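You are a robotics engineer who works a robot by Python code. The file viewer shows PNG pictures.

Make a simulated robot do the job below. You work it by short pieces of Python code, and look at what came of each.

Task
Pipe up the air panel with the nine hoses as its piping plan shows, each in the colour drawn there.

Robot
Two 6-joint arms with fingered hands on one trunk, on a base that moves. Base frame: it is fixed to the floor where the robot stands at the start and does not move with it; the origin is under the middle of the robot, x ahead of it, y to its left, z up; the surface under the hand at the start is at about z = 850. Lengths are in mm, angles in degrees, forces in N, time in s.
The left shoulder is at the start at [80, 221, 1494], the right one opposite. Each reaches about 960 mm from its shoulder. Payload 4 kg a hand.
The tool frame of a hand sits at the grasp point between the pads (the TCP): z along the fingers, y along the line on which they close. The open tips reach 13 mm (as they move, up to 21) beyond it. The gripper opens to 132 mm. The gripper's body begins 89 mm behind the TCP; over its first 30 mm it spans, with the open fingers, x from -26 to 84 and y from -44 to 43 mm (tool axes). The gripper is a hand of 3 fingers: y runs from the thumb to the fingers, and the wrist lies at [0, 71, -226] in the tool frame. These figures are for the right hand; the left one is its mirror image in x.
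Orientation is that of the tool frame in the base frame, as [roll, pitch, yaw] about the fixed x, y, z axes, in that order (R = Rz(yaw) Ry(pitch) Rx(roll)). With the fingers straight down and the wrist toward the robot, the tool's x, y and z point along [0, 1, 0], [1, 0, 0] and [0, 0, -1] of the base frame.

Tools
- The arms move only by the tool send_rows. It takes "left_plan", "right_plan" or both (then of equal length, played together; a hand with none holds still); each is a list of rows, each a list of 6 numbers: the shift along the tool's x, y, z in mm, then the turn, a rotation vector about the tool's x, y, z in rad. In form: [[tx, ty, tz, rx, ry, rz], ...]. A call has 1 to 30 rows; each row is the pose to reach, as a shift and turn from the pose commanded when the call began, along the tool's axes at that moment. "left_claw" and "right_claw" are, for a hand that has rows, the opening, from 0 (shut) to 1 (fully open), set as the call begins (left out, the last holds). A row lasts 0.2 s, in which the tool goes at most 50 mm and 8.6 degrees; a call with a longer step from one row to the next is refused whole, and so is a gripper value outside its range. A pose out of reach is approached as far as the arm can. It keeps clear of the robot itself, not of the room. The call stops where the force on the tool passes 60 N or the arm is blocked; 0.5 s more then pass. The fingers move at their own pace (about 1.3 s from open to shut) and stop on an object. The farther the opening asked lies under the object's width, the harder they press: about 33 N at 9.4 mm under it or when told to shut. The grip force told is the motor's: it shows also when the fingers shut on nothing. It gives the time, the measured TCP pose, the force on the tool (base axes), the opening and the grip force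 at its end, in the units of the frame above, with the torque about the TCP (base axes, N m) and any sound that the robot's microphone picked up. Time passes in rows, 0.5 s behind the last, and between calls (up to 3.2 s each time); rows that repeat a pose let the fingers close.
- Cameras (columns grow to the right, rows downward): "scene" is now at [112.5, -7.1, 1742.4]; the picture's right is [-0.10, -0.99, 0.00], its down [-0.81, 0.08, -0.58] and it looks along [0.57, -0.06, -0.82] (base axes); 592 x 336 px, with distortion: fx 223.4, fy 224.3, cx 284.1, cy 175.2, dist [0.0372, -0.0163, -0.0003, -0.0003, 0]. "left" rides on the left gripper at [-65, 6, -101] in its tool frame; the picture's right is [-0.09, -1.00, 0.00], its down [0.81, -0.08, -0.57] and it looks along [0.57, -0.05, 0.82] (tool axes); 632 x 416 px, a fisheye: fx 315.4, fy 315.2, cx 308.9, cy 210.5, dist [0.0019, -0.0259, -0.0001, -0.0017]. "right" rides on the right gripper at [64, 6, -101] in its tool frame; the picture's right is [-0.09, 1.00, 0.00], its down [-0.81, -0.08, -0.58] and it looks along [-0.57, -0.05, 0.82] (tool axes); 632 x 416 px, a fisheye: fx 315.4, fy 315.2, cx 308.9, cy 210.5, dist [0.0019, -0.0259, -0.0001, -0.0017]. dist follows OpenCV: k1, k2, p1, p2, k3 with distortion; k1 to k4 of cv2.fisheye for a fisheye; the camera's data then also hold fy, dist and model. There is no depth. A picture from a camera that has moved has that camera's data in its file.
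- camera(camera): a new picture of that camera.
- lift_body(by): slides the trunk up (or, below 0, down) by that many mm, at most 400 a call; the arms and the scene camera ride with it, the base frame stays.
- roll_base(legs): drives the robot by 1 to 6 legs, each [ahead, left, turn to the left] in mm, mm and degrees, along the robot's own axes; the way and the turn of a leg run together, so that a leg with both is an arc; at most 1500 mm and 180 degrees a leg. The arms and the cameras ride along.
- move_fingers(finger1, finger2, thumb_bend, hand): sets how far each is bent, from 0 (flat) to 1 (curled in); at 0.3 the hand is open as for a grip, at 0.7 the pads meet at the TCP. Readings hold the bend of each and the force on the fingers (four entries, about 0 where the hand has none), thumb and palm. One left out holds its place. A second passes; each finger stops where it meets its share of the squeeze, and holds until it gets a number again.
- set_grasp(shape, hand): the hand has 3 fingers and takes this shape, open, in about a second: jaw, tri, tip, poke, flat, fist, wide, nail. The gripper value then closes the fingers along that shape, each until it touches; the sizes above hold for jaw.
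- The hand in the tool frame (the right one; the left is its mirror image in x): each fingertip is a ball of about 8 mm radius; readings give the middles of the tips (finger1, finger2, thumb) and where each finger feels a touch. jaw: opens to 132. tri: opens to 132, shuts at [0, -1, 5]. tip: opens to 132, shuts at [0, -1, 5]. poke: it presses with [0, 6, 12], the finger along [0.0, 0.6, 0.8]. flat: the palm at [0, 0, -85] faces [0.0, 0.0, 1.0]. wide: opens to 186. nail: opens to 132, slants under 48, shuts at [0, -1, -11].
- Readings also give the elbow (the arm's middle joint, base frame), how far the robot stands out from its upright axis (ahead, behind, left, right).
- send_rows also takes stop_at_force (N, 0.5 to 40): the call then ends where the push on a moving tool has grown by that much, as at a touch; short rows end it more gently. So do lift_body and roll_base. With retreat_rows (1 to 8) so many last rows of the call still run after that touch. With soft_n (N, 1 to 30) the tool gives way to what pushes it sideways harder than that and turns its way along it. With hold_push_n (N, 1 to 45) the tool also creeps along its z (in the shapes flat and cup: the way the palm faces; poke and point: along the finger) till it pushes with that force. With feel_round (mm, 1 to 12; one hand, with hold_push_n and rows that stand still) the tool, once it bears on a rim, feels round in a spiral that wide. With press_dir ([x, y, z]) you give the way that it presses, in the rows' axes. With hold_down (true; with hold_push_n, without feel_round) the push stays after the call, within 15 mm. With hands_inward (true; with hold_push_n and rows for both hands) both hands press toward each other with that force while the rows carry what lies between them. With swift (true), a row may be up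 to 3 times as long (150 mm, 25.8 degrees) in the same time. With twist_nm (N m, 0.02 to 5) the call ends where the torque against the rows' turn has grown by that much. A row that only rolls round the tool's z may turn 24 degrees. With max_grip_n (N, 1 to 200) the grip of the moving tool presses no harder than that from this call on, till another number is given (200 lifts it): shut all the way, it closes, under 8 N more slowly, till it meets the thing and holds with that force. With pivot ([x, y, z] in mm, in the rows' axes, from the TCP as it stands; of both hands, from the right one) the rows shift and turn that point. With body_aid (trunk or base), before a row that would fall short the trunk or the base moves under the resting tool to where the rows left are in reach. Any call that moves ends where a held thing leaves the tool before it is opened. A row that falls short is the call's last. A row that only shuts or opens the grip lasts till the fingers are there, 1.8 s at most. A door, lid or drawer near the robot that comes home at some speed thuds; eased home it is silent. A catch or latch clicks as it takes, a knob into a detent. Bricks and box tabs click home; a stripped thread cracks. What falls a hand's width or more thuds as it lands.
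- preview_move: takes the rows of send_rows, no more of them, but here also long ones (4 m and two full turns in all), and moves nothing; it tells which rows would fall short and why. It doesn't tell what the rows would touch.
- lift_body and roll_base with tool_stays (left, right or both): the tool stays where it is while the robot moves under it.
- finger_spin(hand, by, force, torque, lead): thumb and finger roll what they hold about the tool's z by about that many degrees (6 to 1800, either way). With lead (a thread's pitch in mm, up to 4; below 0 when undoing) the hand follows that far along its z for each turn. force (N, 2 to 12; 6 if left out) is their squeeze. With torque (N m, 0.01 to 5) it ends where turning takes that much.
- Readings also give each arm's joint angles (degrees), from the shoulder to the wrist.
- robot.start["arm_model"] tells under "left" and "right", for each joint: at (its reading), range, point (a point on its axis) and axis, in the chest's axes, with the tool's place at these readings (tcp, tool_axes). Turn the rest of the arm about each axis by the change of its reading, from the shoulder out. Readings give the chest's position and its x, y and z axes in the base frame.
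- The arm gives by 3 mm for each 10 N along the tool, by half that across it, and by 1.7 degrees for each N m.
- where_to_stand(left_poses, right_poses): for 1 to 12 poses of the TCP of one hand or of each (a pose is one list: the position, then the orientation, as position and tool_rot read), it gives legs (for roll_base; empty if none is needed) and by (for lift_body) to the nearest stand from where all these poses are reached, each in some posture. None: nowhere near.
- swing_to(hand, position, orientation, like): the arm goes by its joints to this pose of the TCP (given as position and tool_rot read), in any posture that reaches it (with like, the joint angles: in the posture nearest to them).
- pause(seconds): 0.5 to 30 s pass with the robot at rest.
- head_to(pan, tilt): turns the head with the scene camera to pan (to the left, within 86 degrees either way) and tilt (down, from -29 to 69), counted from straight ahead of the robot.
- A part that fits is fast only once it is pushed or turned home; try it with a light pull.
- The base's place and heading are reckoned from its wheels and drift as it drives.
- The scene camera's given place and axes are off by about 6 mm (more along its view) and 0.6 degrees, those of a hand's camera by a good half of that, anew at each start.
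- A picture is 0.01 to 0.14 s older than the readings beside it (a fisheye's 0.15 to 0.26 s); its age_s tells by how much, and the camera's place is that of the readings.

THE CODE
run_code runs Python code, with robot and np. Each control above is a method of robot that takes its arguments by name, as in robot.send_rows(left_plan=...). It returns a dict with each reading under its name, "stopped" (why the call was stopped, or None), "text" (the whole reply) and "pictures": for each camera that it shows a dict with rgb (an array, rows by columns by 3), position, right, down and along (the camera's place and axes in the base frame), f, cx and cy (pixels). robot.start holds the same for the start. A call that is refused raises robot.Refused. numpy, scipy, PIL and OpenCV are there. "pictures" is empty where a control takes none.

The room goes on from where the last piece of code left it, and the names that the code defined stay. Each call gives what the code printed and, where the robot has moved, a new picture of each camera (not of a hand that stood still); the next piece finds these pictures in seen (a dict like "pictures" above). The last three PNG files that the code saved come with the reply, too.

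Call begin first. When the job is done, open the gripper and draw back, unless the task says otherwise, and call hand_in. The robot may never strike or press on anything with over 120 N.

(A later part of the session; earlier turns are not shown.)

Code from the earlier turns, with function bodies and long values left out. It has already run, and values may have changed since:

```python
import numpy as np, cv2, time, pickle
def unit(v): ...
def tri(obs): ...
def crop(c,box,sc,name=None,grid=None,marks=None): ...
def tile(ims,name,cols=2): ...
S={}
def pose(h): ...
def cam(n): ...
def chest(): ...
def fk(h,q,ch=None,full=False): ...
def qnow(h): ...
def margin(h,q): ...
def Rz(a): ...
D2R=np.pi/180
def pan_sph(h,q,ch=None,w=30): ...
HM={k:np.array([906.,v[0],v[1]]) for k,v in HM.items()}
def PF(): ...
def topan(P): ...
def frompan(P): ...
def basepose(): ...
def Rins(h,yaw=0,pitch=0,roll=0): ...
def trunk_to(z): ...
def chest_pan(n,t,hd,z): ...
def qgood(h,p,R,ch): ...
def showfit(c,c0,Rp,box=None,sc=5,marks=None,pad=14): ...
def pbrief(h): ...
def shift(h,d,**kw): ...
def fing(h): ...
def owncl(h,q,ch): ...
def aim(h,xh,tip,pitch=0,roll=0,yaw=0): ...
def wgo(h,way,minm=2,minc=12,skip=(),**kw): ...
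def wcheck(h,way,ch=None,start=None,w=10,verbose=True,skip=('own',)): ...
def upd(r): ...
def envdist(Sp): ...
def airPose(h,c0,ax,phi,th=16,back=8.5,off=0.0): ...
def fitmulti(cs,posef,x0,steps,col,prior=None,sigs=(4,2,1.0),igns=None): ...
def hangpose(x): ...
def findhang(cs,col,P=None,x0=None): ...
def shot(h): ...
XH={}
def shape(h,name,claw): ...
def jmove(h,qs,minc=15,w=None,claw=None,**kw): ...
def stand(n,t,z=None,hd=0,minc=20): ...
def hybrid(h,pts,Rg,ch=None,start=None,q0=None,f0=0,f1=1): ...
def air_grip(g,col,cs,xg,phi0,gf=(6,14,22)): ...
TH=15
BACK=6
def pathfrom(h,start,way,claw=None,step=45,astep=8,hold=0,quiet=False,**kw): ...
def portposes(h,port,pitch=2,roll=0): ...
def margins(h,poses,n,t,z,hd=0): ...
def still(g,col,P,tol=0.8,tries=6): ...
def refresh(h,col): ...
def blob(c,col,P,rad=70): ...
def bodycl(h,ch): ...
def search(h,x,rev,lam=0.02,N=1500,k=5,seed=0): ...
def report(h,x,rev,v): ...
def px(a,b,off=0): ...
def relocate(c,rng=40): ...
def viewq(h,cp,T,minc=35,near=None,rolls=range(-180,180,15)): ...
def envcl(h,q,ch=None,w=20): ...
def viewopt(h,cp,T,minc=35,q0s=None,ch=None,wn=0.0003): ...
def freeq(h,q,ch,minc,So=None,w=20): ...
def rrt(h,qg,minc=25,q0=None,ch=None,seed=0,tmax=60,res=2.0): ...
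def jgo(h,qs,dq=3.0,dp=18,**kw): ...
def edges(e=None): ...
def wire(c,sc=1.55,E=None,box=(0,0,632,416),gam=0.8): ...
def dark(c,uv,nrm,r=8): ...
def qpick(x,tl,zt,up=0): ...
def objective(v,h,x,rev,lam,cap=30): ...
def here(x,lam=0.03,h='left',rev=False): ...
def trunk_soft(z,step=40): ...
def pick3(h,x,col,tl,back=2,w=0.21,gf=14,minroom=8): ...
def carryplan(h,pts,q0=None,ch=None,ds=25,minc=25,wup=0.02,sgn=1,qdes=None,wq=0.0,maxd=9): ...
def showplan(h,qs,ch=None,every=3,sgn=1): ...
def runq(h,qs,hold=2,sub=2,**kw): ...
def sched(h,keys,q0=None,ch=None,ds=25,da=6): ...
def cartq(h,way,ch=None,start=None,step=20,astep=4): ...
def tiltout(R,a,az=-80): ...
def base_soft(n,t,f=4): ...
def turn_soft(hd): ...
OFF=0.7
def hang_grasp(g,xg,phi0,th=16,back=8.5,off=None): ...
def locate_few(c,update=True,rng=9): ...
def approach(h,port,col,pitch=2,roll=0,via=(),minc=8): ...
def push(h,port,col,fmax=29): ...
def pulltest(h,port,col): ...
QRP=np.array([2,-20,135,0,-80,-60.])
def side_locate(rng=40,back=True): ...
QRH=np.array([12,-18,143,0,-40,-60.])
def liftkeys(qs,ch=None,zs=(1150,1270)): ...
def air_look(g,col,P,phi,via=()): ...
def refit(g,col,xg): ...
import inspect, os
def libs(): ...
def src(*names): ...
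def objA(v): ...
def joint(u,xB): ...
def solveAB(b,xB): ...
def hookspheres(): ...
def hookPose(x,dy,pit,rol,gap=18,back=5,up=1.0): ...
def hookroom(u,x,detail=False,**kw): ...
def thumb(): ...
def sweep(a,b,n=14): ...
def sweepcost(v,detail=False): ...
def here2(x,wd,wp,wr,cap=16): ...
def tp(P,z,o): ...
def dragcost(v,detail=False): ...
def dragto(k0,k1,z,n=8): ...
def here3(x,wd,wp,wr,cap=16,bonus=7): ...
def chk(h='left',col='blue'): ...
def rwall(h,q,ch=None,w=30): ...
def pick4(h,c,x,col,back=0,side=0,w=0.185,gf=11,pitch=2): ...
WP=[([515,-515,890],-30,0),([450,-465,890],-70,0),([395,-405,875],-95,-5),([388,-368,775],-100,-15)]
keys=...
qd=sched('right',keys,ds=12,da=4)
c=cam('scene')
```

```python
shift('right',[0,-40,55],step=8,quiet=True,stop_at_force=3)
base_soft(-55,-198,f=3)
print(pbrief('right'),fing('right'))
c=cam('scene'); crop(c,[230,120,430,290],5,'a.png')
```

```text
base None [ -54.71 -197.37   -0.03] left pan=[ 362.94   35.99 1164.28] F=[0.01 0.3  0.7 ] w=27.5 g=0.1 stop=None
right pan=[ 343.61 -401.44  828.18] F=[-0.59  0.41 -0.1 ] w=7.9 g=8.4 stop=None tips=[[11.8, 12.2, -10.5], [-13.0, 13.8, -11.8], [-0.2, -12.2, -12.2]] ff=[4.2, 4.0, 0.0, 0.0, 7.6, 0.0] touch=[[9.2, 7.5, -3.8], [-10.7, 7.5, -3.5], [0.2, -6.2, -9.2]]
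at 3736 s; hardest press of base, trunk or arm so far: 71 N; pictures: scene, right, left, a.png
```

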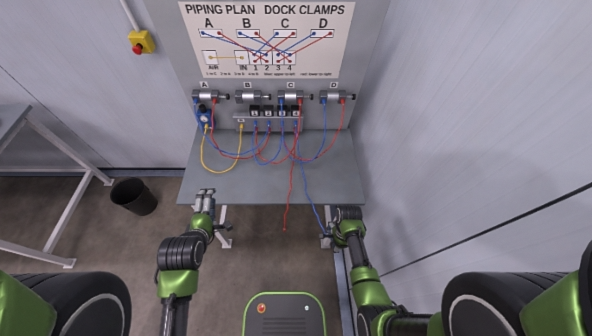

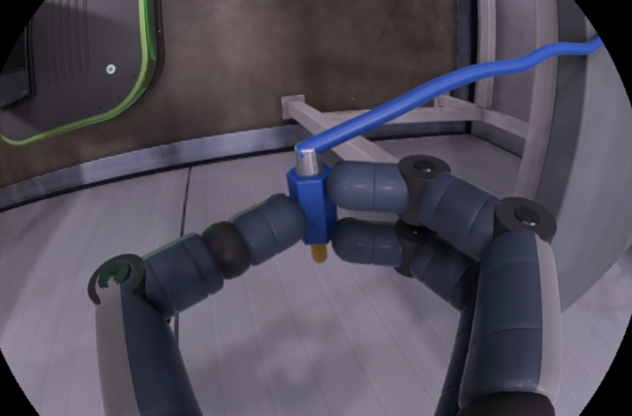

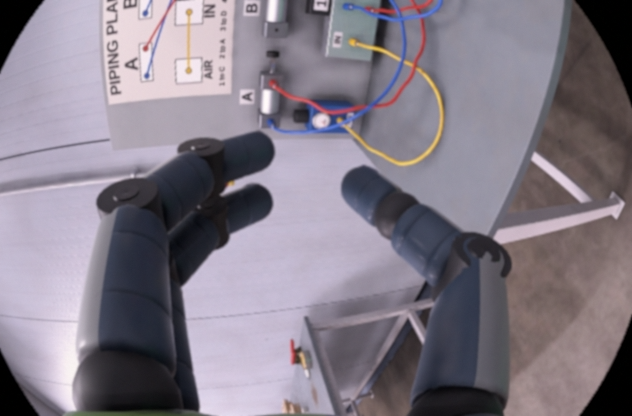

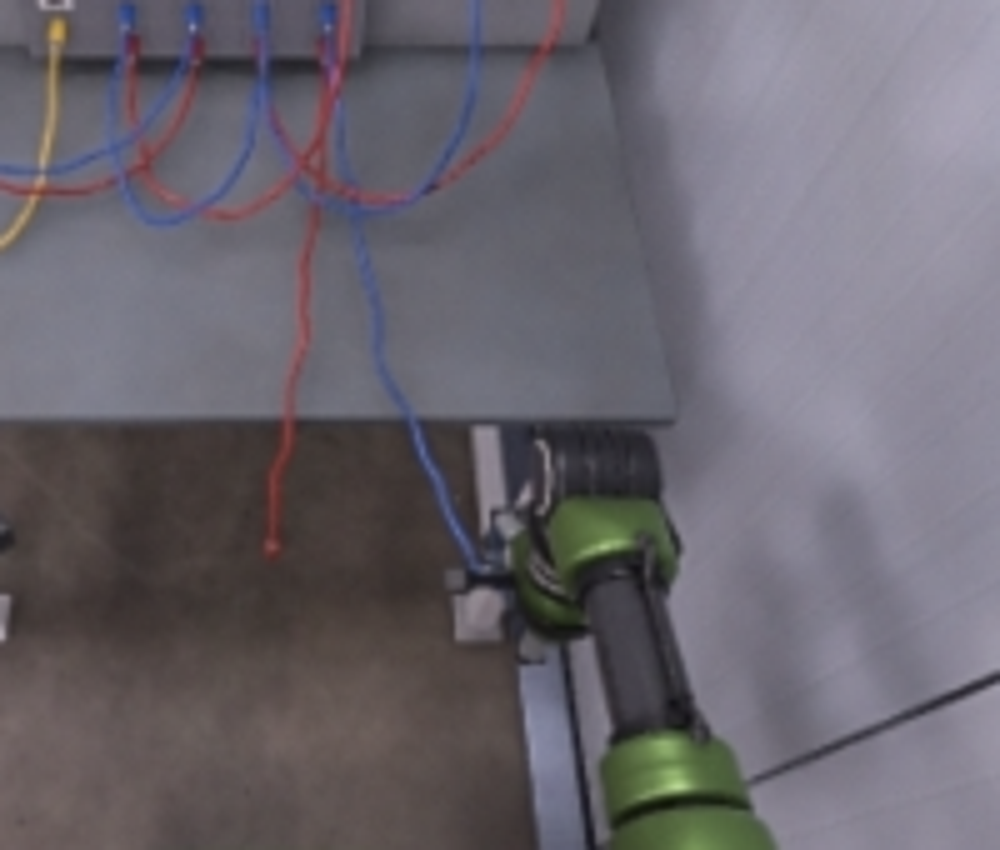

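```python
trunk_soft(1520,40)
shift('right',[30,22,-38],step=8,quiet=True,stop_at_force=3,hold=2); print(pbrief('right'),qnow('right'))
shift('right',[0,0,0],claw=0.3,hold=6,quiet=True)
print(fing('right'))
shift('right',[-25,-25,50],step=10,quiet=True,hold=2)
upd(robot.pause(seconds=5))
c=cam('scene'); crop(c,[230,120,430,290],5,'a.png')
```

```text
trunk 1524.1 [ 366.   37. 1124.] (np.float64(317.1768550107905), 'table', 14)
  trunk 1519.3 [ 367.   36. 1119.] (np.float64(312.7338241449607), 'table', 14)
right pan=[ 375.12 -378.8   744.88] F=[0.6  0.09 0.  ] w=8.0 g=8.7 stop=None [ -3.3   1.5  66.2   3.5 -90.1  -3. ]
tips=[[11.6, 27.5, -11.2], [-12.5, 28.0, -11.0], [0.3, -28.5, -11.5]] ff=[0.0, 0.0, 0.0, 0.0, 0.1, 0.1] touch=None
at 3752 s; hardest press of base, trunk or arm so far: 71 N; pictures: scene, right, left, a.png
```

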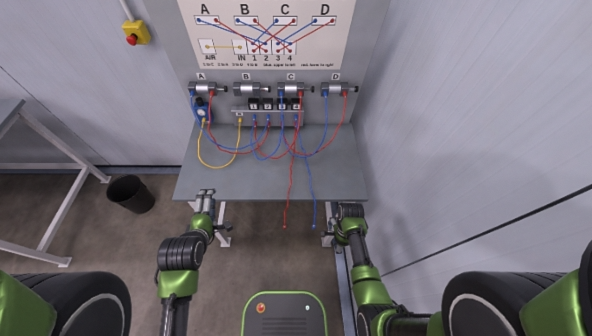

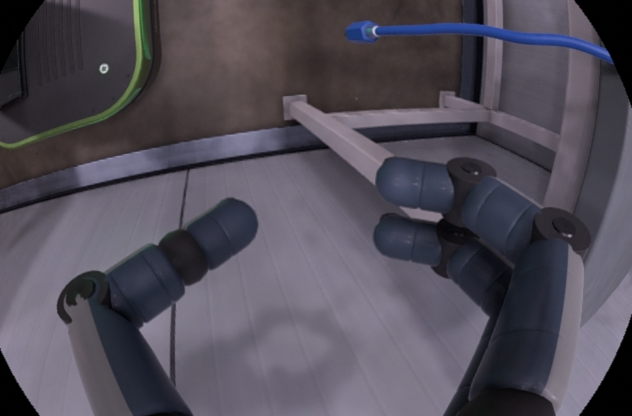

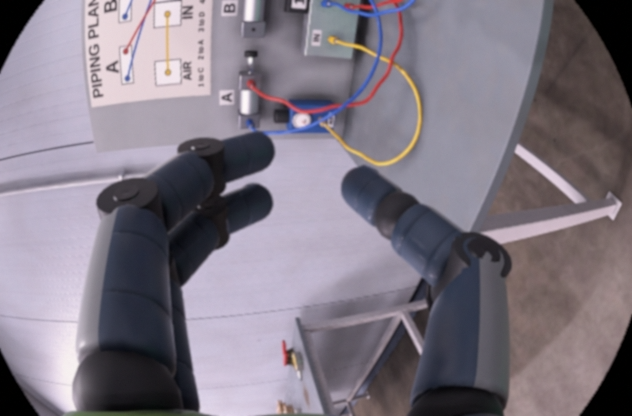

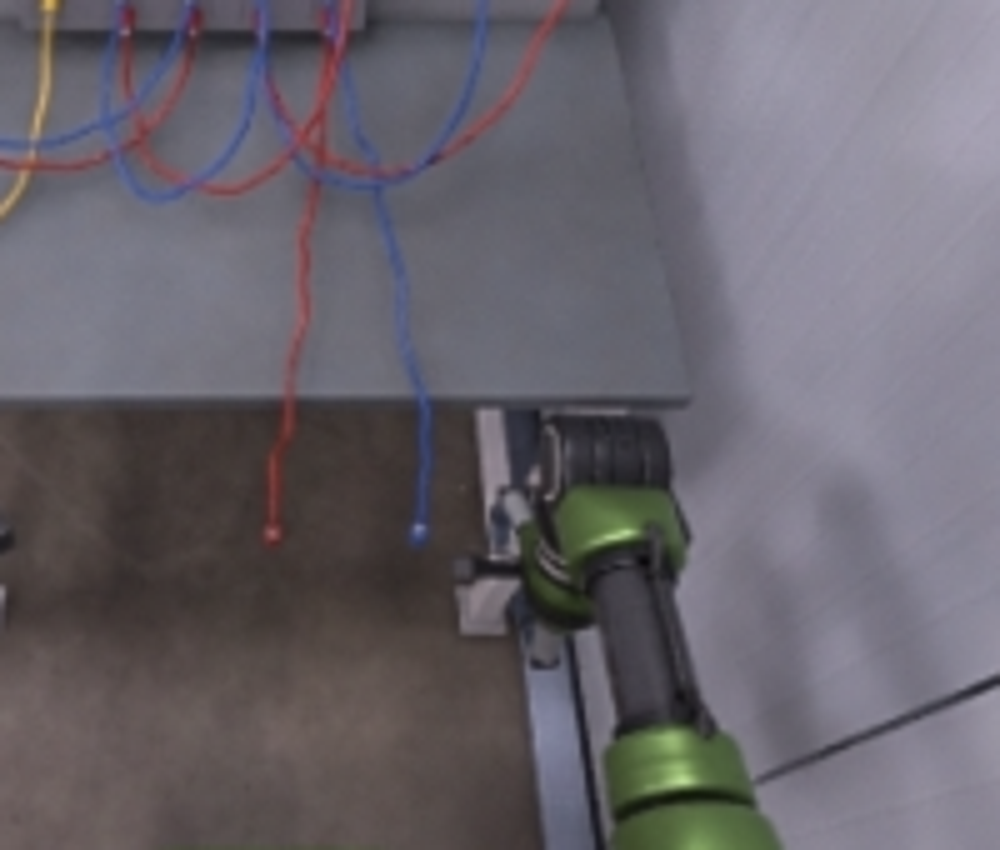

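```python
cR=shot('right'); cS=cam('scene')
Pb,e=tri([(cR,np.array([360,31.])),(cS,np.array([230+419/5,120+535/5]))]); Pb=topan(Pb); print(Pb,e)
src('tri','blob','centroid','owncl','qgood','shape')
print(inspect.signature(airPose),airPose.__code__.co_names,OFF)
```

```text
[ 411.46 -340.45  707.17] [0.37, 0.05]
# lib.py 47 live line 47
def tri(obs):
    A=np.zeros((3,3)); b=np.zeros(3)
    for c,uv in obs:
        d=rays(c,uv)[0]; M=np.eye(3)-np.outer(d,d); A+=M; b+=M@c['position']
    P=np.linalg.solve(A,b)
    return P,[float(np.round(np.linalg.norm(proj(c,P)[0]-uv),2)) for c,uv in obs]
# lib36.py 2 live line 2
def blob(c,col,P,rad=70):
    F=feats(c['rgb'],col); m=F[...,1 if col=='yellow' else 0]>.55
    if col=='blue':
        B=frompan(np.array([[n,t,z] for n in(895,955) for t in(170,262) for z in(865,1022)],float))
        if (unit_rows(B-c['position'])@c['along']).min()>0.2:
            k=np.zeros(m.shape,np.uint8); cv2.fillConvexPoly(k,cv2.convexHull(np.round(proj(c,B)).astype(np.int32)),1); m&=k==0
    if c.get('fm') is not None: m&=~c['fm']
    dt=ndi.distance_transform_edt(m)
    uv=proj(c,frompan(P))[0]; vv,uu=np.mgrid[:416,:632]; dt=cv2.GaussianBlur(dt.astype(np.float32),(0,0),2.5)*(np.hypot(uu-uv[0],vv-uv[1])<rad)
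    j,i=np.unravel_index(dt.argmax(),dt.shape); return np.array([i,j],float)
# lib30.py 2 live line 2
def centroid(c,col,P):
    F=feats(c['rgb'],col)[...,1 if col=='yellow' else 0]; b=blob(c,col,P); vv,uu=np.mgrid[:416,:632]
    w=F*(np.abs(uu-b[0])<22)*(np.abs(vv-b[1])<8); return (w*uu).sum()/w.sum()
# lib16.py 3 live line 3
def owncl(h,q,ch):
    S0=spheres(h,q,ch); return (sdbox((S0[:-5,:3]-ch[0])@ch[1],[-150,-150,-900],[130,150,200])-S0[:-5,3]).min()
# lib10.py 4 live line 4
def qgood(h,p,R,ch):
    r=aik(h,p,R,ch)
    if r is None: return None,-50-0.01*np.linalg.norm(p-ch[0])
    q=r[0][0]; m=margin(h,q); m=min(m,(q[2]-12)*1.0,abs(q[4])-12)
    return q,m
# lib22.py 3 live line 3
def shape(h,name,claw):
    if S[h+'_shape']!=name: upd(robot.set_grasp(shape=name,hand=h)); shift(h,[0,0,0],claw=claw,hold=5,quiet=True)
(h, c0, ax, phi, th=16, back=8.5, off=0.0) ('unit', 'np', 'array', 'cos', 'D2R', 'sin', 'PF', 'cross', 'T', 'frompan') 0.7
at 3752 s; hardest press of base, trunk or arm so far: 71 N; pictures: none, as the robot has not moved
```

```python
wgo('right',[(pose('right')[0]+PF()@[0,0,130],pose('right')[1])],step=25,quiet=True)
trunk_to(1584)
jmove('right',[QRP],quiet=True); jmove('right',[QRH],quiet=True)
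shape('right','jaw',0.5)
axb=unit([-0.25,0,-1])
for st in [(-87,-260,1300),(-60,-260,1300),(-87,-260,1340),(-110,-260,1280),(-87,-230,1300)]:
    ch=chest_pan(st[0],st[1],0,st[2]); L=[]
    for phi in(-25,-40,-58):
        p,R=airPose('left',Pb,axb,phi,TH,BACK)
        for d in (0,90):
            q,m=qgood('left',p-d*R[:,2],R,ch); L.append((round(m),round(owncl('left',q,ch))) if q is not None else None)
    print(st,L,np.round(q),rwall('right',QRH,ch),{k:round(v.min()) for k,v in envdist(pan_sph('right',QRH,ch,60)).items() if v.min()<200})
```

```text
margin (-7.4, array([ 349., -405.,  926.]), array([   1.,   -9.,  109.,    2., -122.,   -6.])) clear (108, 'table', 3, array([ 349., -405.,  818.])) jump 4
Traceback (most recent call last):
  File "code331", line 1, in <module>
    wgo('right',[(pose('right')[0]+PF()@[0,0,130],pose('right')[1])],step=25,quiet=True)
    ~~~^^^^^^^^^^^^^^^^^^^^^^^^^^^^^^^^^^^^^^^^^^^^^^^^^^^^^^^^^^^^^^^^^^^^^^^^^^^^^^^^^
  File "code66", line 5, in wgo
    wcheck(h,way,skip=tuple(skip)+('own',)); raise RuntimeError('path check failed')
                                             ^^^^^^^^^^^^^^^^^^^^^^^^^^^^^^^^^^^^^^^
RuntimeError: path check failed
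at 3752 s; hardest press of base, trunk or arm so far: 71 N; pictures: none, as the robot has not moved
```

```python
trunk_to(1584)
qd=sched('right',[(370,-410,950,0,-90,-20),(400,-390,1060,0,-85,-45)])
print(min(margin('right',q) for q in qd),min(owncl('right',q,chest()) for q in qd),np.round(qd[-1]),min(rwall('right',q) for q in qd))
runq('right',qd)
jmove('right',[QRP],quiet=True); jmove('right',[QRH],quiet=True)
shape('right','jaw',0.5)
axb=unit([-0.25,0,-1])
for st in [(-87,-260,1300),(-60,-260,1300),(-87,-260,1340),(-110,-260,1280),(-87,-230,1300)]:
    ch=chest_pan(st[0],st[1],0,st[2]); L=[]
    for phi in(-25,-40,-58):
        p,R=airPose('left',Pb,axb,phi,TH,BACK)
        for d in (0,90):
            q,m=qgood('left',p-d*R[:,2],R,ch); L.append((round(m),round(owncl('left',q,ch))) if q is not None else None)
    print(st,L,np.round(q),rwall('right',QRH,ch),{k:round(v.min()) for k,v in envdist(pan_sph('right',QRH,ch,60)).items() if v.min()<200})
```

```text
17.125 -21.28872986491288 [  6. -20. 122.   0. -85. -45.] (152, 69)
right pan=[ 403.95 -388.21 1059.08] F=[ 0.9  -0.12 -0.5 ] w=39.4 g=0.0 stop=None
(-87, -260, 1300) [(29, -14), (31, -2), (50, -15), (41, 0), (26, -22), (15, -12)] [   0.   -3.   82.   79. -100.   10.] (68, 27) {}
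(-60, -260, 1300) [(27, -14), (27, -7), (51, -6), (43, 6), (27, -22), (15, -12)] [   0.   -7.   86.   79. -100.   10.] (68, 27) {}
(-87, -260, 1340) [(29, -12), (29, -2), (51, -21), (42, -2), (28, -7), (16, -12)] [  0.  -1.  72.  78. -99.   3.] (68, 27) {}
(-110, -260, 1280) [(32, -11), (34, 0), (48, -19), (40, -4), (25, -14), (14, -12)] [   0.   -1.   82.   79. -101.   13.] (68, 27) {}
(-87, -230, 1300) [(25, -19), (25, -10), (49, -19), (47, 5), (30, -26), (20, -14)] [ -5.  -3.  81.  80. -95.  11.] (98, 27) {}
at 3765 s; hardest press of base, trunk or arm so far: 71 N; pictures: scene, right, left
```

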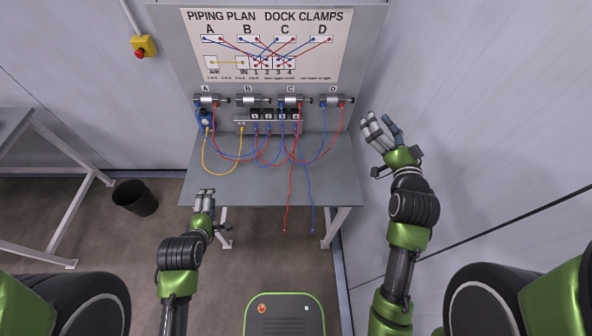

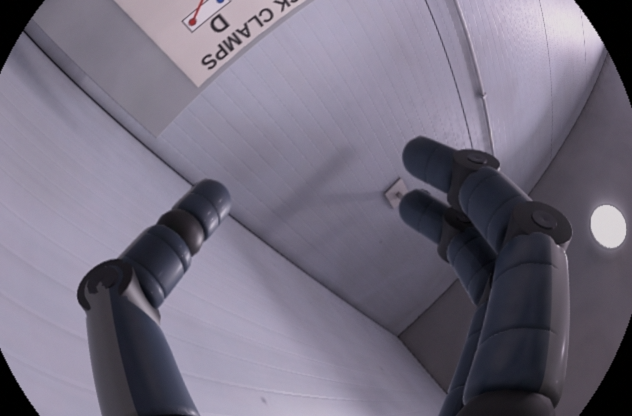

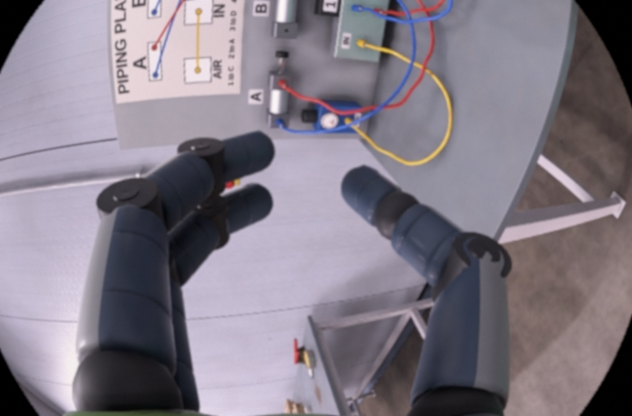

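```python
stand(-100,-245,1584)
shift('left',[0,0,0],claw=0.4,hold=4,quiet=True)
def low_look(g,col,P,ax,phi,zt,offs=(-35,25)):
    p,R=airPose(g,P+[0,0,5],ax,phi,TH,BACK); p=p-90*R[:,2]; dz=S['chest position'][2]-zt
    wgo(g,hybrid(g,[topan(p)+[0,0,dz]],R),claw=0.4,hold=2,quiet=True)
    trunk_to(zt)
    pathfrom(g,pose(g),[(p,R)],step=10,hold=3,quiet=True); print(pbrief(g),qnow(g))
    still(g,col,P)
    cs=[shot(g)]
    for d in offs:
        pathfrom(g,pose(g),[(p+R@np.array([0,d,0.]),R)],step=20,hold=3,quiet=True); cs.append(shot(g))
    return cs
p,R=airPose('left',Pb,axb,-38,TH,BACK); print('tool y in panel',PF().T@R[:,1])
```

```text
base None [ -97.08 -245.62    0.17]
tool y in panel [ 0.61  0.78 -0.15]
at 3768 s; hardest press of base, trunk or arm so far: 71 N; pictures: scene, right, left
```

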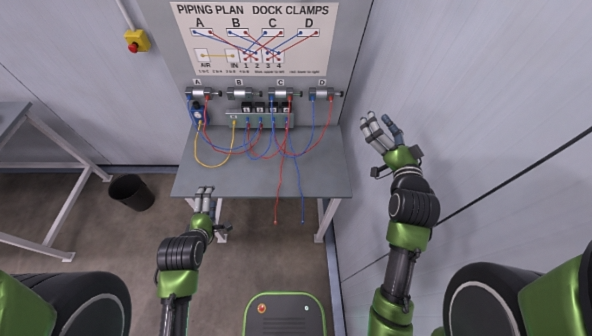

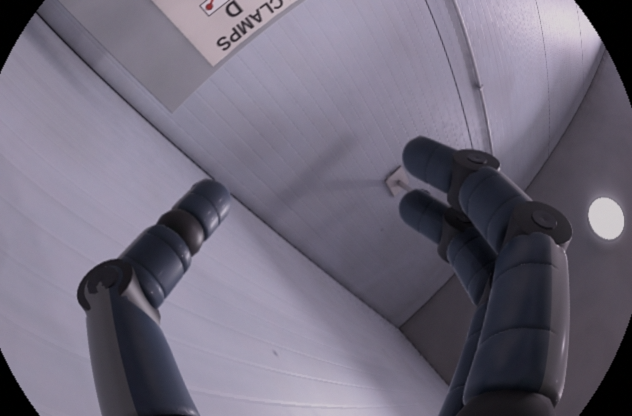

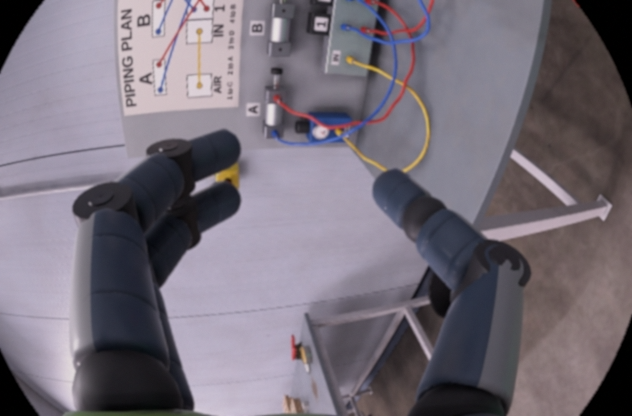

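```python
cs=low_look('left','blue',Pb,axb,-38,1300,offs=(-50,12))
Pc,e=tri([(c,blob(c,'blue',Pb)) for c in cs]); print(topan(Pc),e)
best=None
for t4 in (0,15,30):
    xg,e=findhang(cs,'blue',x0=np.r_[topan(Pc),0,t4,0]); print(xg,round(e,3))
    if best is None or e<best[1]: best=(xg,e)
xg,e=best
tile([showfit(c,*hangpose(xg),sc=3,pad=25) for c in cs],'a.png',3)
```

```text
left pan=[ 350.39 -284.84  759.98] F=[-0.31 -0.59  0.6 ] w=52.9 g=0.0 stop=None [-14.8 -15.2  97.9  78.2 -67.6  21.6]
  swing px 0.2
[ 365.17 -287.45  784.01] [29.03, 71.16, 46.02]
[ 382.4  -299.58  760.04    2.66   -6.02   23.86] 0.462
[ 383.88 -299.9   759.25   -2.83    3.17   13.69] 0.457
[ 385.05 -300.92  758.67   -4.72    9.41    5.62] 0.465
at 3781 s; hardest press of base, trunk or arm so far: 71 N; pictures: scene, right, left, a.png
```

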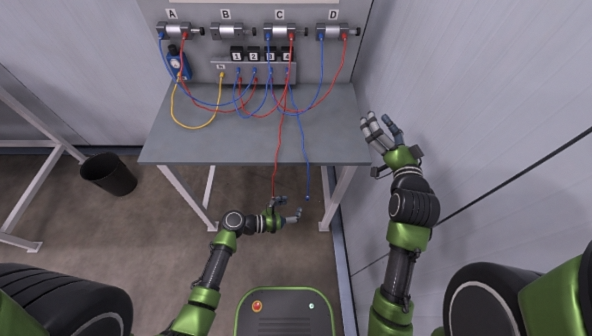

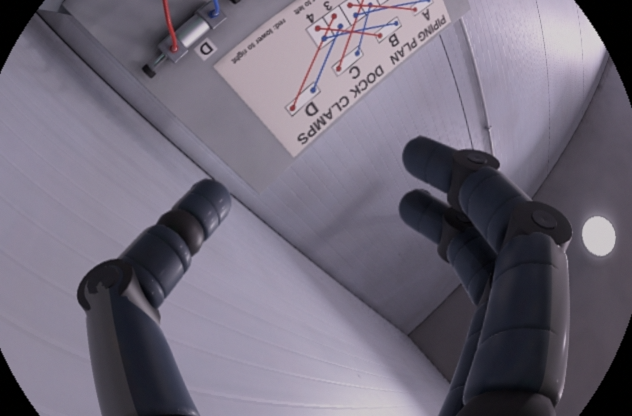

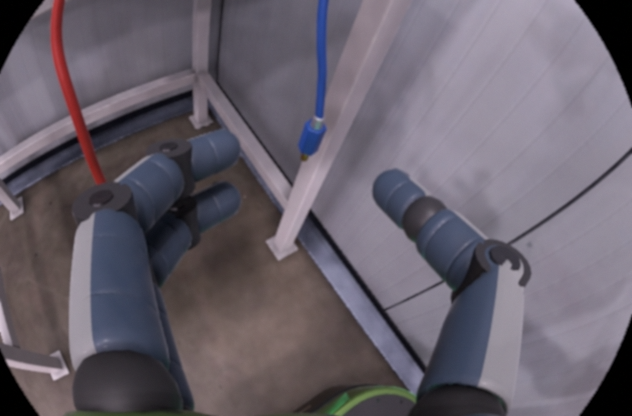

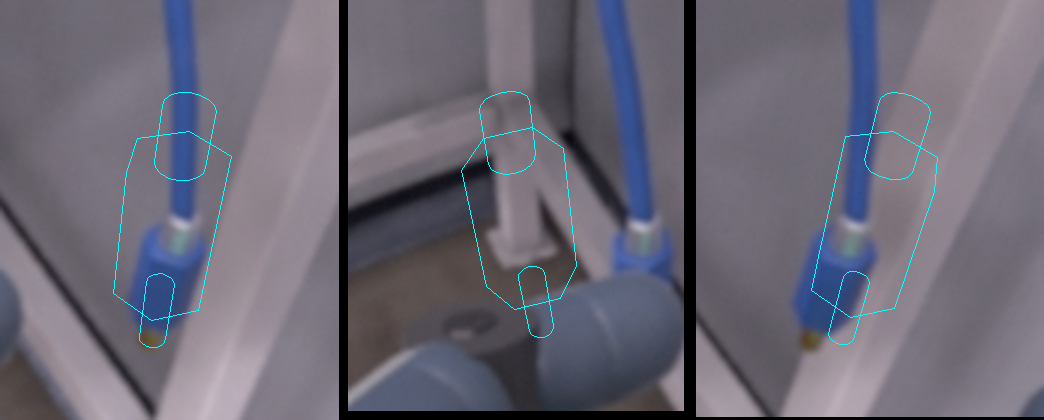

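```python
p0,R0=cs[0]['tp'],cs[0]['tR']; cs2=[cs[0],cs[2]]
for d in ([0,-24,0],[35,-5,0],[0,0,15]):
    pathfrom('left',pose('left'),[(p0+R0@np.array(d,float),R0)],step=15,hold=3,quiet=True); cs2.append(shot('left'))
cs=cs2
Pc,e=tri([(c,blob(c,'blue',Pb,40)) for c in cs]); print(topan(Pc),e)
def findhang2(cs,col,x0):
    best=None
    for r0 in(0,30):
        x,e=fitmulti(cs,hangpose,np.r_[x0[:5],x0[5]+r0],[.4,.4,.4,1.5,1.5,4],col,prior=lambda x:np.array([x[3]/40,x[4]/40]),igns=[c.get('fm') for c in cs])
        if best is None or e<best[1]: best=(x,e)
    return best
best=None
for t4 in (0,20):
    xg,e=findhang2(cs,'blue',np.r_[topan(Pc),0,t4,0]); print(xg,round(e,3))
    if best is None or e<best[1]: best=(xg,e)
xg,e=best; print('axis',PF().T@hangpose(xg)[1][:,0])
tile([showfit(c,*hangpose(xg),sc=3.5,pad=20) for c in cs],'a.png',5)
```

```text
[ 418.32 -337.06  689.18] [1.43, 0.57, 1.8, 1.71, 0.7]
[ 422.07 -340.81  687.93    0.07    0.18  -16.39] 0.113
[ 421.96 -340.71  688.1     0.02    0.12  -16.49] 0.113
axis [-0.  0. -1.]
at 3785 s; hardest press of base, trunk or arm so far: 71 N; pictures: scene, left, a.png
```

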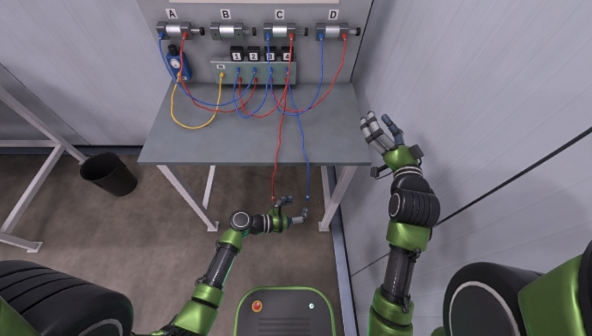

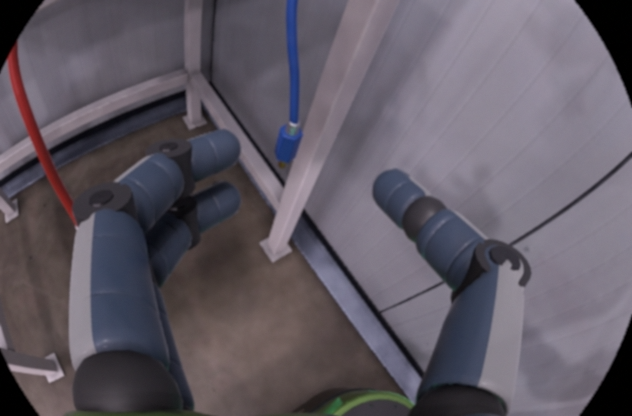

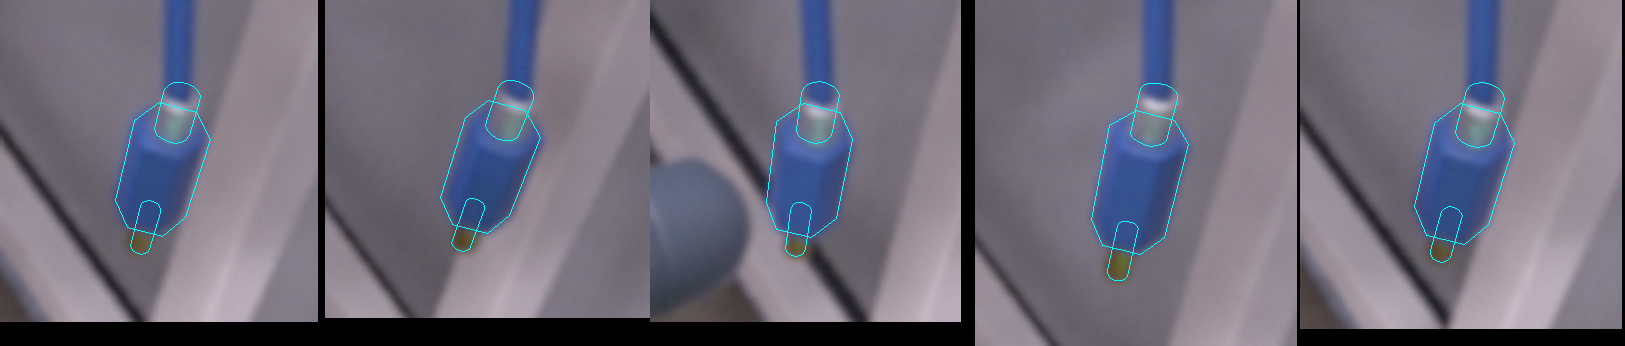

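```python
im=air_grip('left','blue',cs,xg,-38,gf=(6,11))
tile([im],'a.png',1)
```

```text
phi -22 [-32.  -3.  70. 106. -32. -16.] 20
margin (17.7, array([ 374., -321.,  708.]), array([-34., -12.,  81., 104., -30., -12.])) clear (105, 'table', 1, array([ 418., -339.,  695.])) jump 11
  [ 421.47 -340.17  687.82    0.11    0.21  -12.89] 0.063
  [ 421.55 -340.53  688.24    0.24    0.03  -12.88] 0.068 off [-0.59 -0.32 -0.24]
  grip 6 [ 6.34 -0.08 -5.34  6.39 -8.44 35.14] 0.059
  grip 11 [ 6.62 -0.35 -5.    6.57 -6.86 34.84] 0.055
left pan=[ 418.53 -339.07  694.78] F=[0.51 0.59 0.  ] w=10.6 g=10.5 stop=None tips=[[-12.2, 11.5, 5.4], [12.5, 12.7, 5.1], [-0.3, -11.7, 3.0]] ff=[3.8, 5.3, 0.0, 0.0, 9.9, 0.1] touch=[[-10.4, 7.3, 3.4], [10.6, 6.5, 4.8], [0.8, -6.2, 4.5]]
at 3793 s; hardest press of base, trunk or arm so far: 71 N; pictures: scene, left, a.png
```

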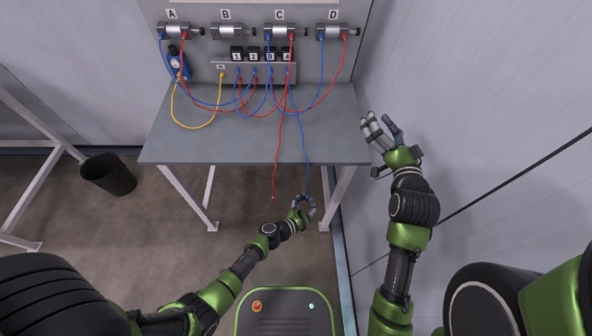

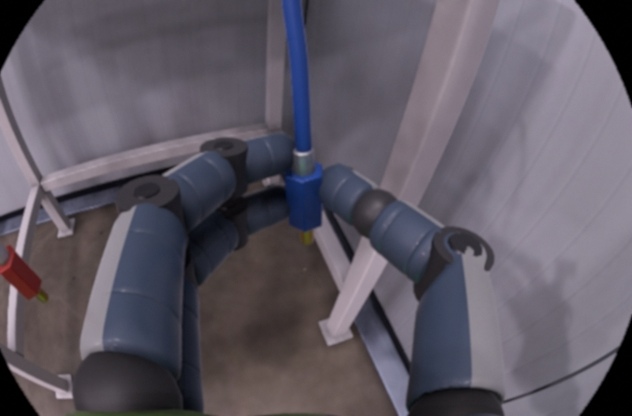

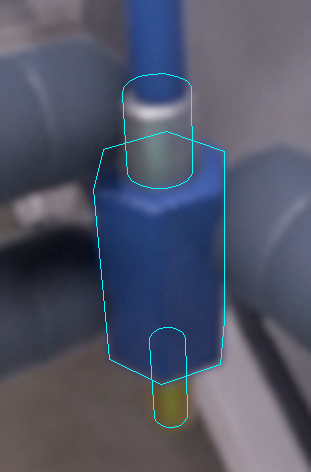

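```python
for st in [(150,-160,1584),(150,-220,1584),(120,-200,1584),(100,-245,1584),(150,-245,1584)]:
    print(st,'LBL',margins('left',portposes('left','BL',3,0),*st))
print(qnow('left'))
trunk_soft(1450,75); chk()
trunk_soft(1584,70); chk()
```

```text
(150, -160, 1584) LBL [(27, 38.5), (21, 84.5), (15, 114.5), (4, 174.5)]
(150, -220, 1584) LBL [(29, 38.5), (24, 84.5), (18, 114.5), (8, 174.6)]
(120, -200, 1584) LBL [(30, 38.5), (26, 84.5), (20, 114.5), (9, 174.5)]
(100, -245, 1584) LBL [(19, 38.5), (31, 84.5), (24, 114.5), (13, 174.5)]
(150, -245, 1584) LBL [(31, 38.5), (26, 84.5), (20, 114.5), (9, 174.6)]
[-32.7  -3.9  70.6 107.  -31.3 -16.5]
  trunk 1374.2 [ 418. -339.  769.] (np.float64(85.51418120380055), 'table', 1)
  trunk 1447.1 [ 418. -339.  846.] (np.float64(86.72157128465568), 'table', 0)
3803.0 [ 6.6  -0.17 -5.01  7.1  -7.32 33.67] 0.052 10.7 [[-11.1, 6.7, 3.2], [11.0, 6.4, 5.6], [1.5, -5.7, 3.4]] [4.3, 5.3]
  trunk 1520.1 [ 418. -339.  914.] (np.float64(112.94014211384467), 'table', 7)
  trunk 1582.3 [ 418. -339.  978.] (np.float64(162.2128991641614), 'table', 7)
3813.4 [ 6.81 -0.17 -5.07  7.21 -6.6  32.73] 0.051 10.4 [[-11.1, 7.0, 2.6], [10.3, 6.9, 4.6], [1.6, -6.1, 3.5]] [4.4, 5.5]
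at 3813 s; hardest press of base, trunk or arm so far: 71 N; pictures: scene, right, left
```

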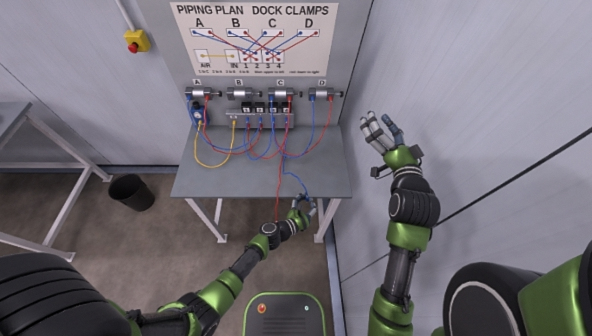

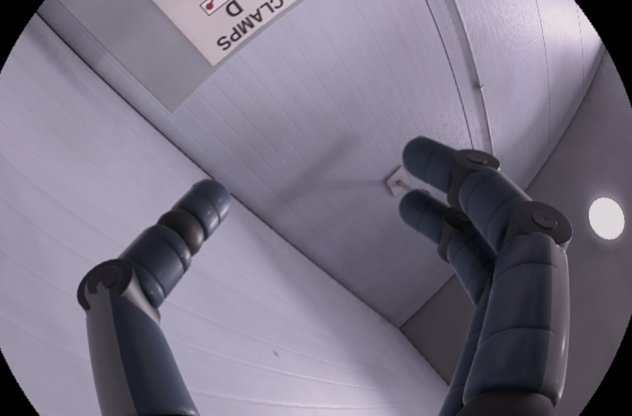

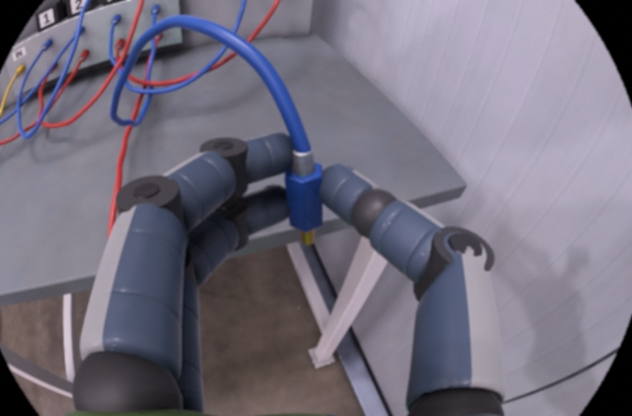

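```python
base_soft(20,-225,f=3)
print(pbrief('left'))
Rr=aim('left',XH['left'],HM['BL'],8,0)[1]
way=hybrid('left',[[560,-230,1030],[600,-120,1090]],Rr)
wcheck('left',way)
for p,R in way[::4]+way[-1:]:
    Rp=PF().T@R; print(np.round(topan(p)),'fwd',Rp[:,0],'z',Rp[:,2],np.round(qgood('left',p,R,chest())[0]))
```

```text
base None [  13.87 -227.31    0.17] left pan=[ 535.   -319.65  977.58] F=[ 0.2  0.1 -0.2] w=10.6 g=11.1 stop=None
left pan=[ 535.   -319.65  977.58] F=[ 0.2  0.1 -0.2] w=10.6 g=11.1 stop=None
margin (11.8, array([ 600., -120., 1090.]), array([ -23.,   16.,   93.,  -46., -103.,  -82.])) clear (121, 'table', 49, array([ 544., -289.,  996.])) jump 3
[ 537. -312.  982.] fwd [-0.15  0.18 -0.97] z [ 0.9  -0.39 -0.21] [-30.  -4.  70. 101. -35. -20.]
[ 546. -281. 1000.] fwd [ 0.23  0.47 -0.85] z [ 0.85 -0.53 -0.07] [-20.  -5.  74.  78. -45. -30.]
[ 554. -250. 1018.] fwd [ 0.56  0.64 -0.52] z [ 0.72 -0.69 -0.07] [-12.  -4.  81.  54. -56. -40.]
[ 564. -220. 1036.] fwd [ 0.78  0.61 -0.1 ] z [ 0.58 -0.78 -0.24] [ -8.  -3.  91.  31. -67. -50.]
[ 575. -189. 1052.] fwd [0.89 0.39 0.25] z [ 0.46 -0.72 -0.52] [-10.   1.  99.   7. -78. -60.]
[ 586. -158. 1069.] fwd [0.91 0.1  0.39] z [ 0.39 -0.48 -0.79] [-15.   6. 102. -17. -89. -70.]
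[ 597. -128. 1086.] fwd [ 0.95 -0.1   0.31] z [ 0.3  -0.11 -0.95] [ -22.   14.   95.  -40. -100.  -79.]
[ 600. -120. 1090.] fwd [ 0.96 -0.13  0.25] z [ 0.25 -0.   -0.97] [ -23.   16.   92.  -46. -103.  -82.]
at 3816 s; hardest press of base, trunk or arm so far: 71 N; pictures: scene, right, left
```

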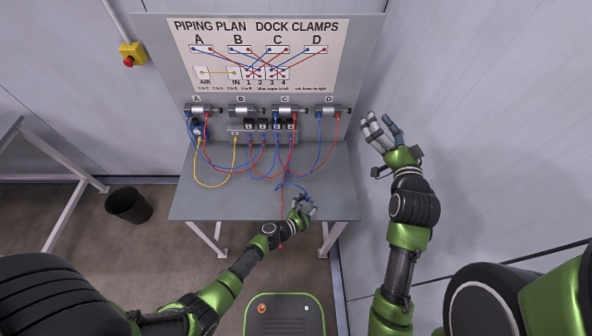

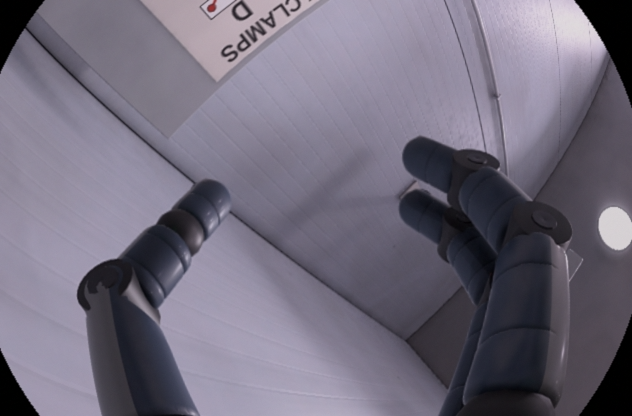

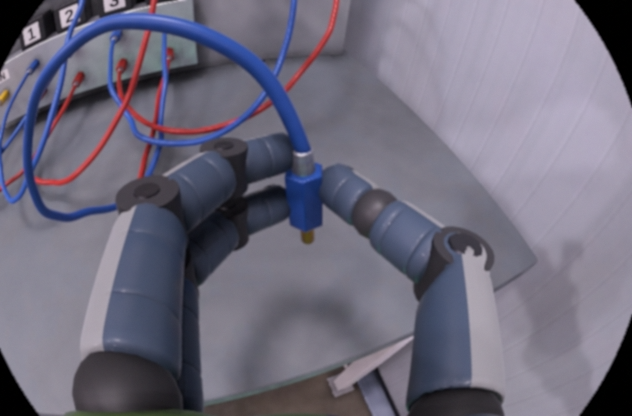

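```python
R1=PF()@Rz(-15*D2R)@PF().T@pose('left')[1]
wgo('left',[(frompan([520,-250,1010]),R1),(frompan([520,-130,1020]),R1)],step=15,astep=4,quiet=True,hold=2,stop_at_force=4)
print(pbrief('left'),qnow('left'))
```

```text
left pan=[ 518.49 -130.12 1018.28] F=[-0.71 -0.29  0.  ] w=10.7 g=10.5 stop=None [ 11.8  -8.8  83.3  78.9 -86.9  -5.1]
at 3826 s; hardest press of base, trunk or arm so far: 71 N; pictures: scene, left
```

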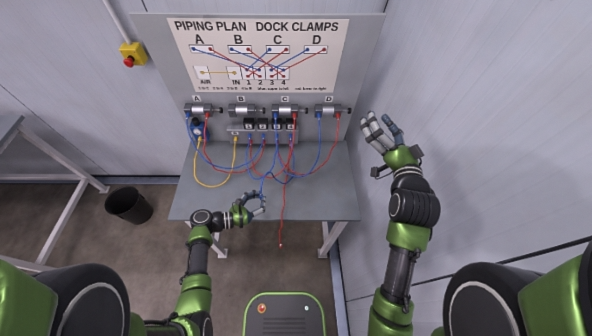

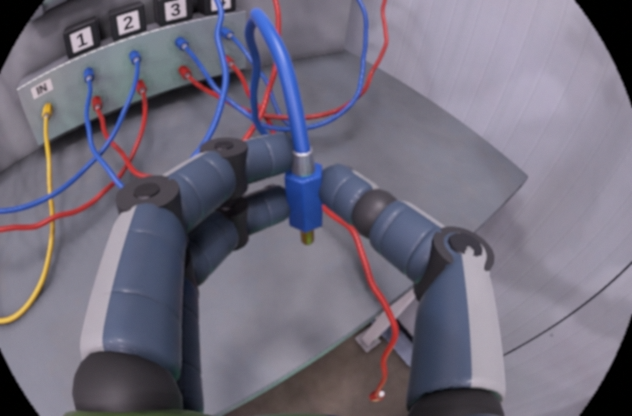

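```python
way=hybrid('left',[[570,-110,1040],[630,-90,1070]],Rr)
wgo('left',way,step=15,astep=5,quiet=True,hold=2,stop_at_force=4)
print(pbrief('left'),qnow('left')); refresh('left','blue')
c=cam('scene'); crop(c,[180,100,380,250],5,'a.png')
```

```text
left pan=[ 626.7   -91.25 1071.28] F=[-0.29  0.61 -0.5 ] w=9.4 g=7.9 stop=None [-18.7  18.1  86.9 -44.2 -97.6 -82.2]
left xh [ 6.91 -0.07 -4.97  6.34 -6.57 35.19] 0.117 [[-11.1, 6.6, 3.7], [11.3, 6.6, 5.1], [0.1, -5.7, 4.7]]
at 3838 s; hardest press of base, trunk or arm so far: 71 N; pictures: scene, left, a.png
```

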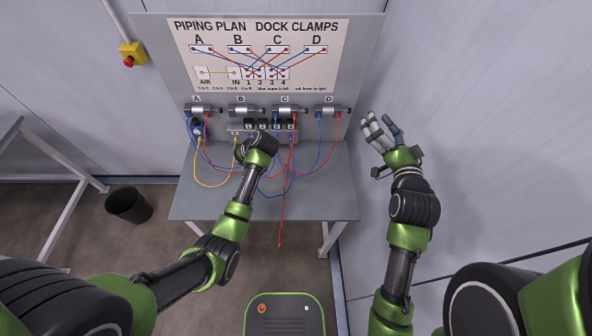

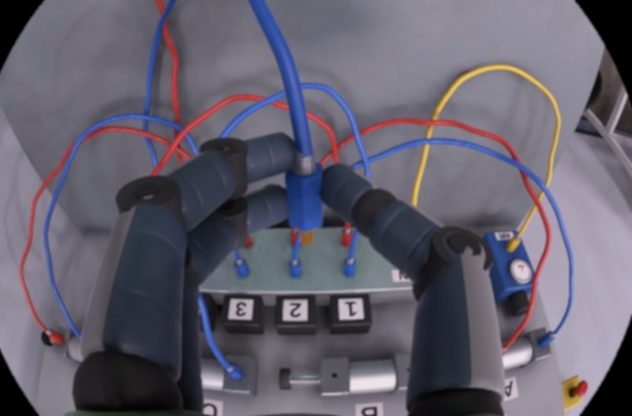

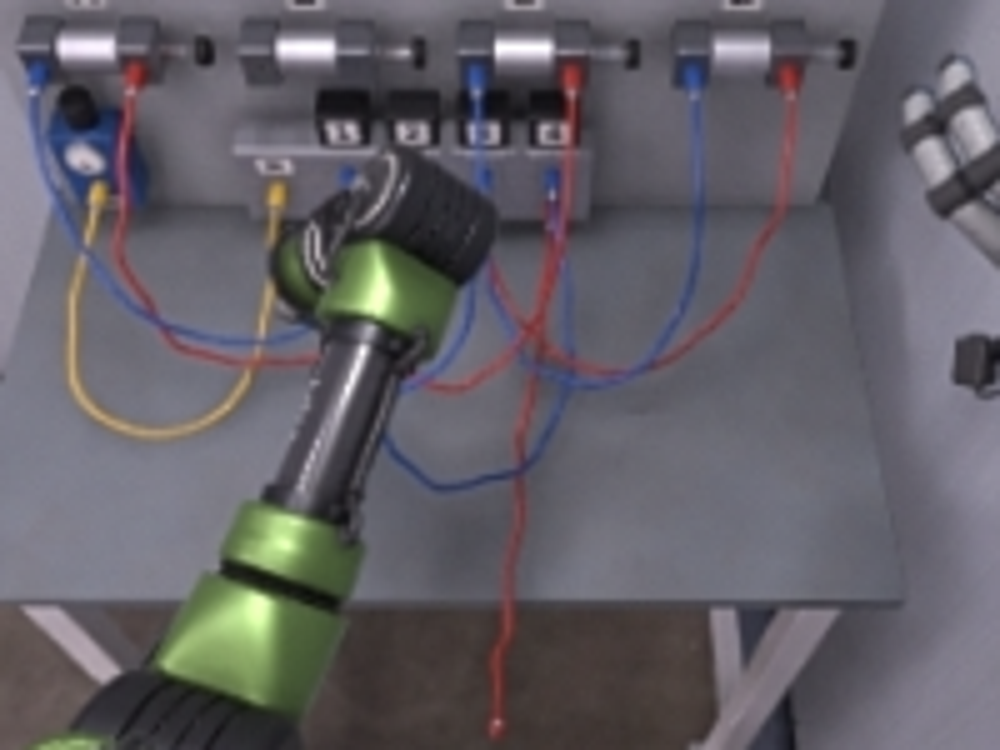

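```python
shift('left',[0,40,45],step=15,quiet=True,stop_at_force=4)
base_soft(135,-195,f=3)
c=locate_few(shot('left'),rng=12); print(basepose(),pbrief('left')); refresh('left','blue')
c=cam('scene'); crop(c,[180,100,400,260],4.5,'a.png')
```

```text
base None [ 135.41 -192.58    0.27] left pan=[ 747.88  -15.11 1118.18] F=[-0.01 -0.5  -0.4 ] w=9.4 g=7.8 stop=None
locate_few ['BL', 'BR'] x [-1.92  1.89  0.09 -0.04 -0.01  0.21] err 0.07
[ 134.17 -192.87    0.48] left pan=[ 746.    -13.19 1118.18] F=[-0.01 -0.5  -0.4 ] w=9.4 g=7.8 stop=None
left xh [ 6.74 -0.24 -4.87  6.71 -5.94 36.04] 0.111 [[-10.7, 7.2, 4.2], [10.6, 6.6, 5.1], [0.4, -5.7, 3.6]]
at 3844 s; hardest press of base, trunk or arm so far: 71 N; pictures: scene, right, left, a.png
```

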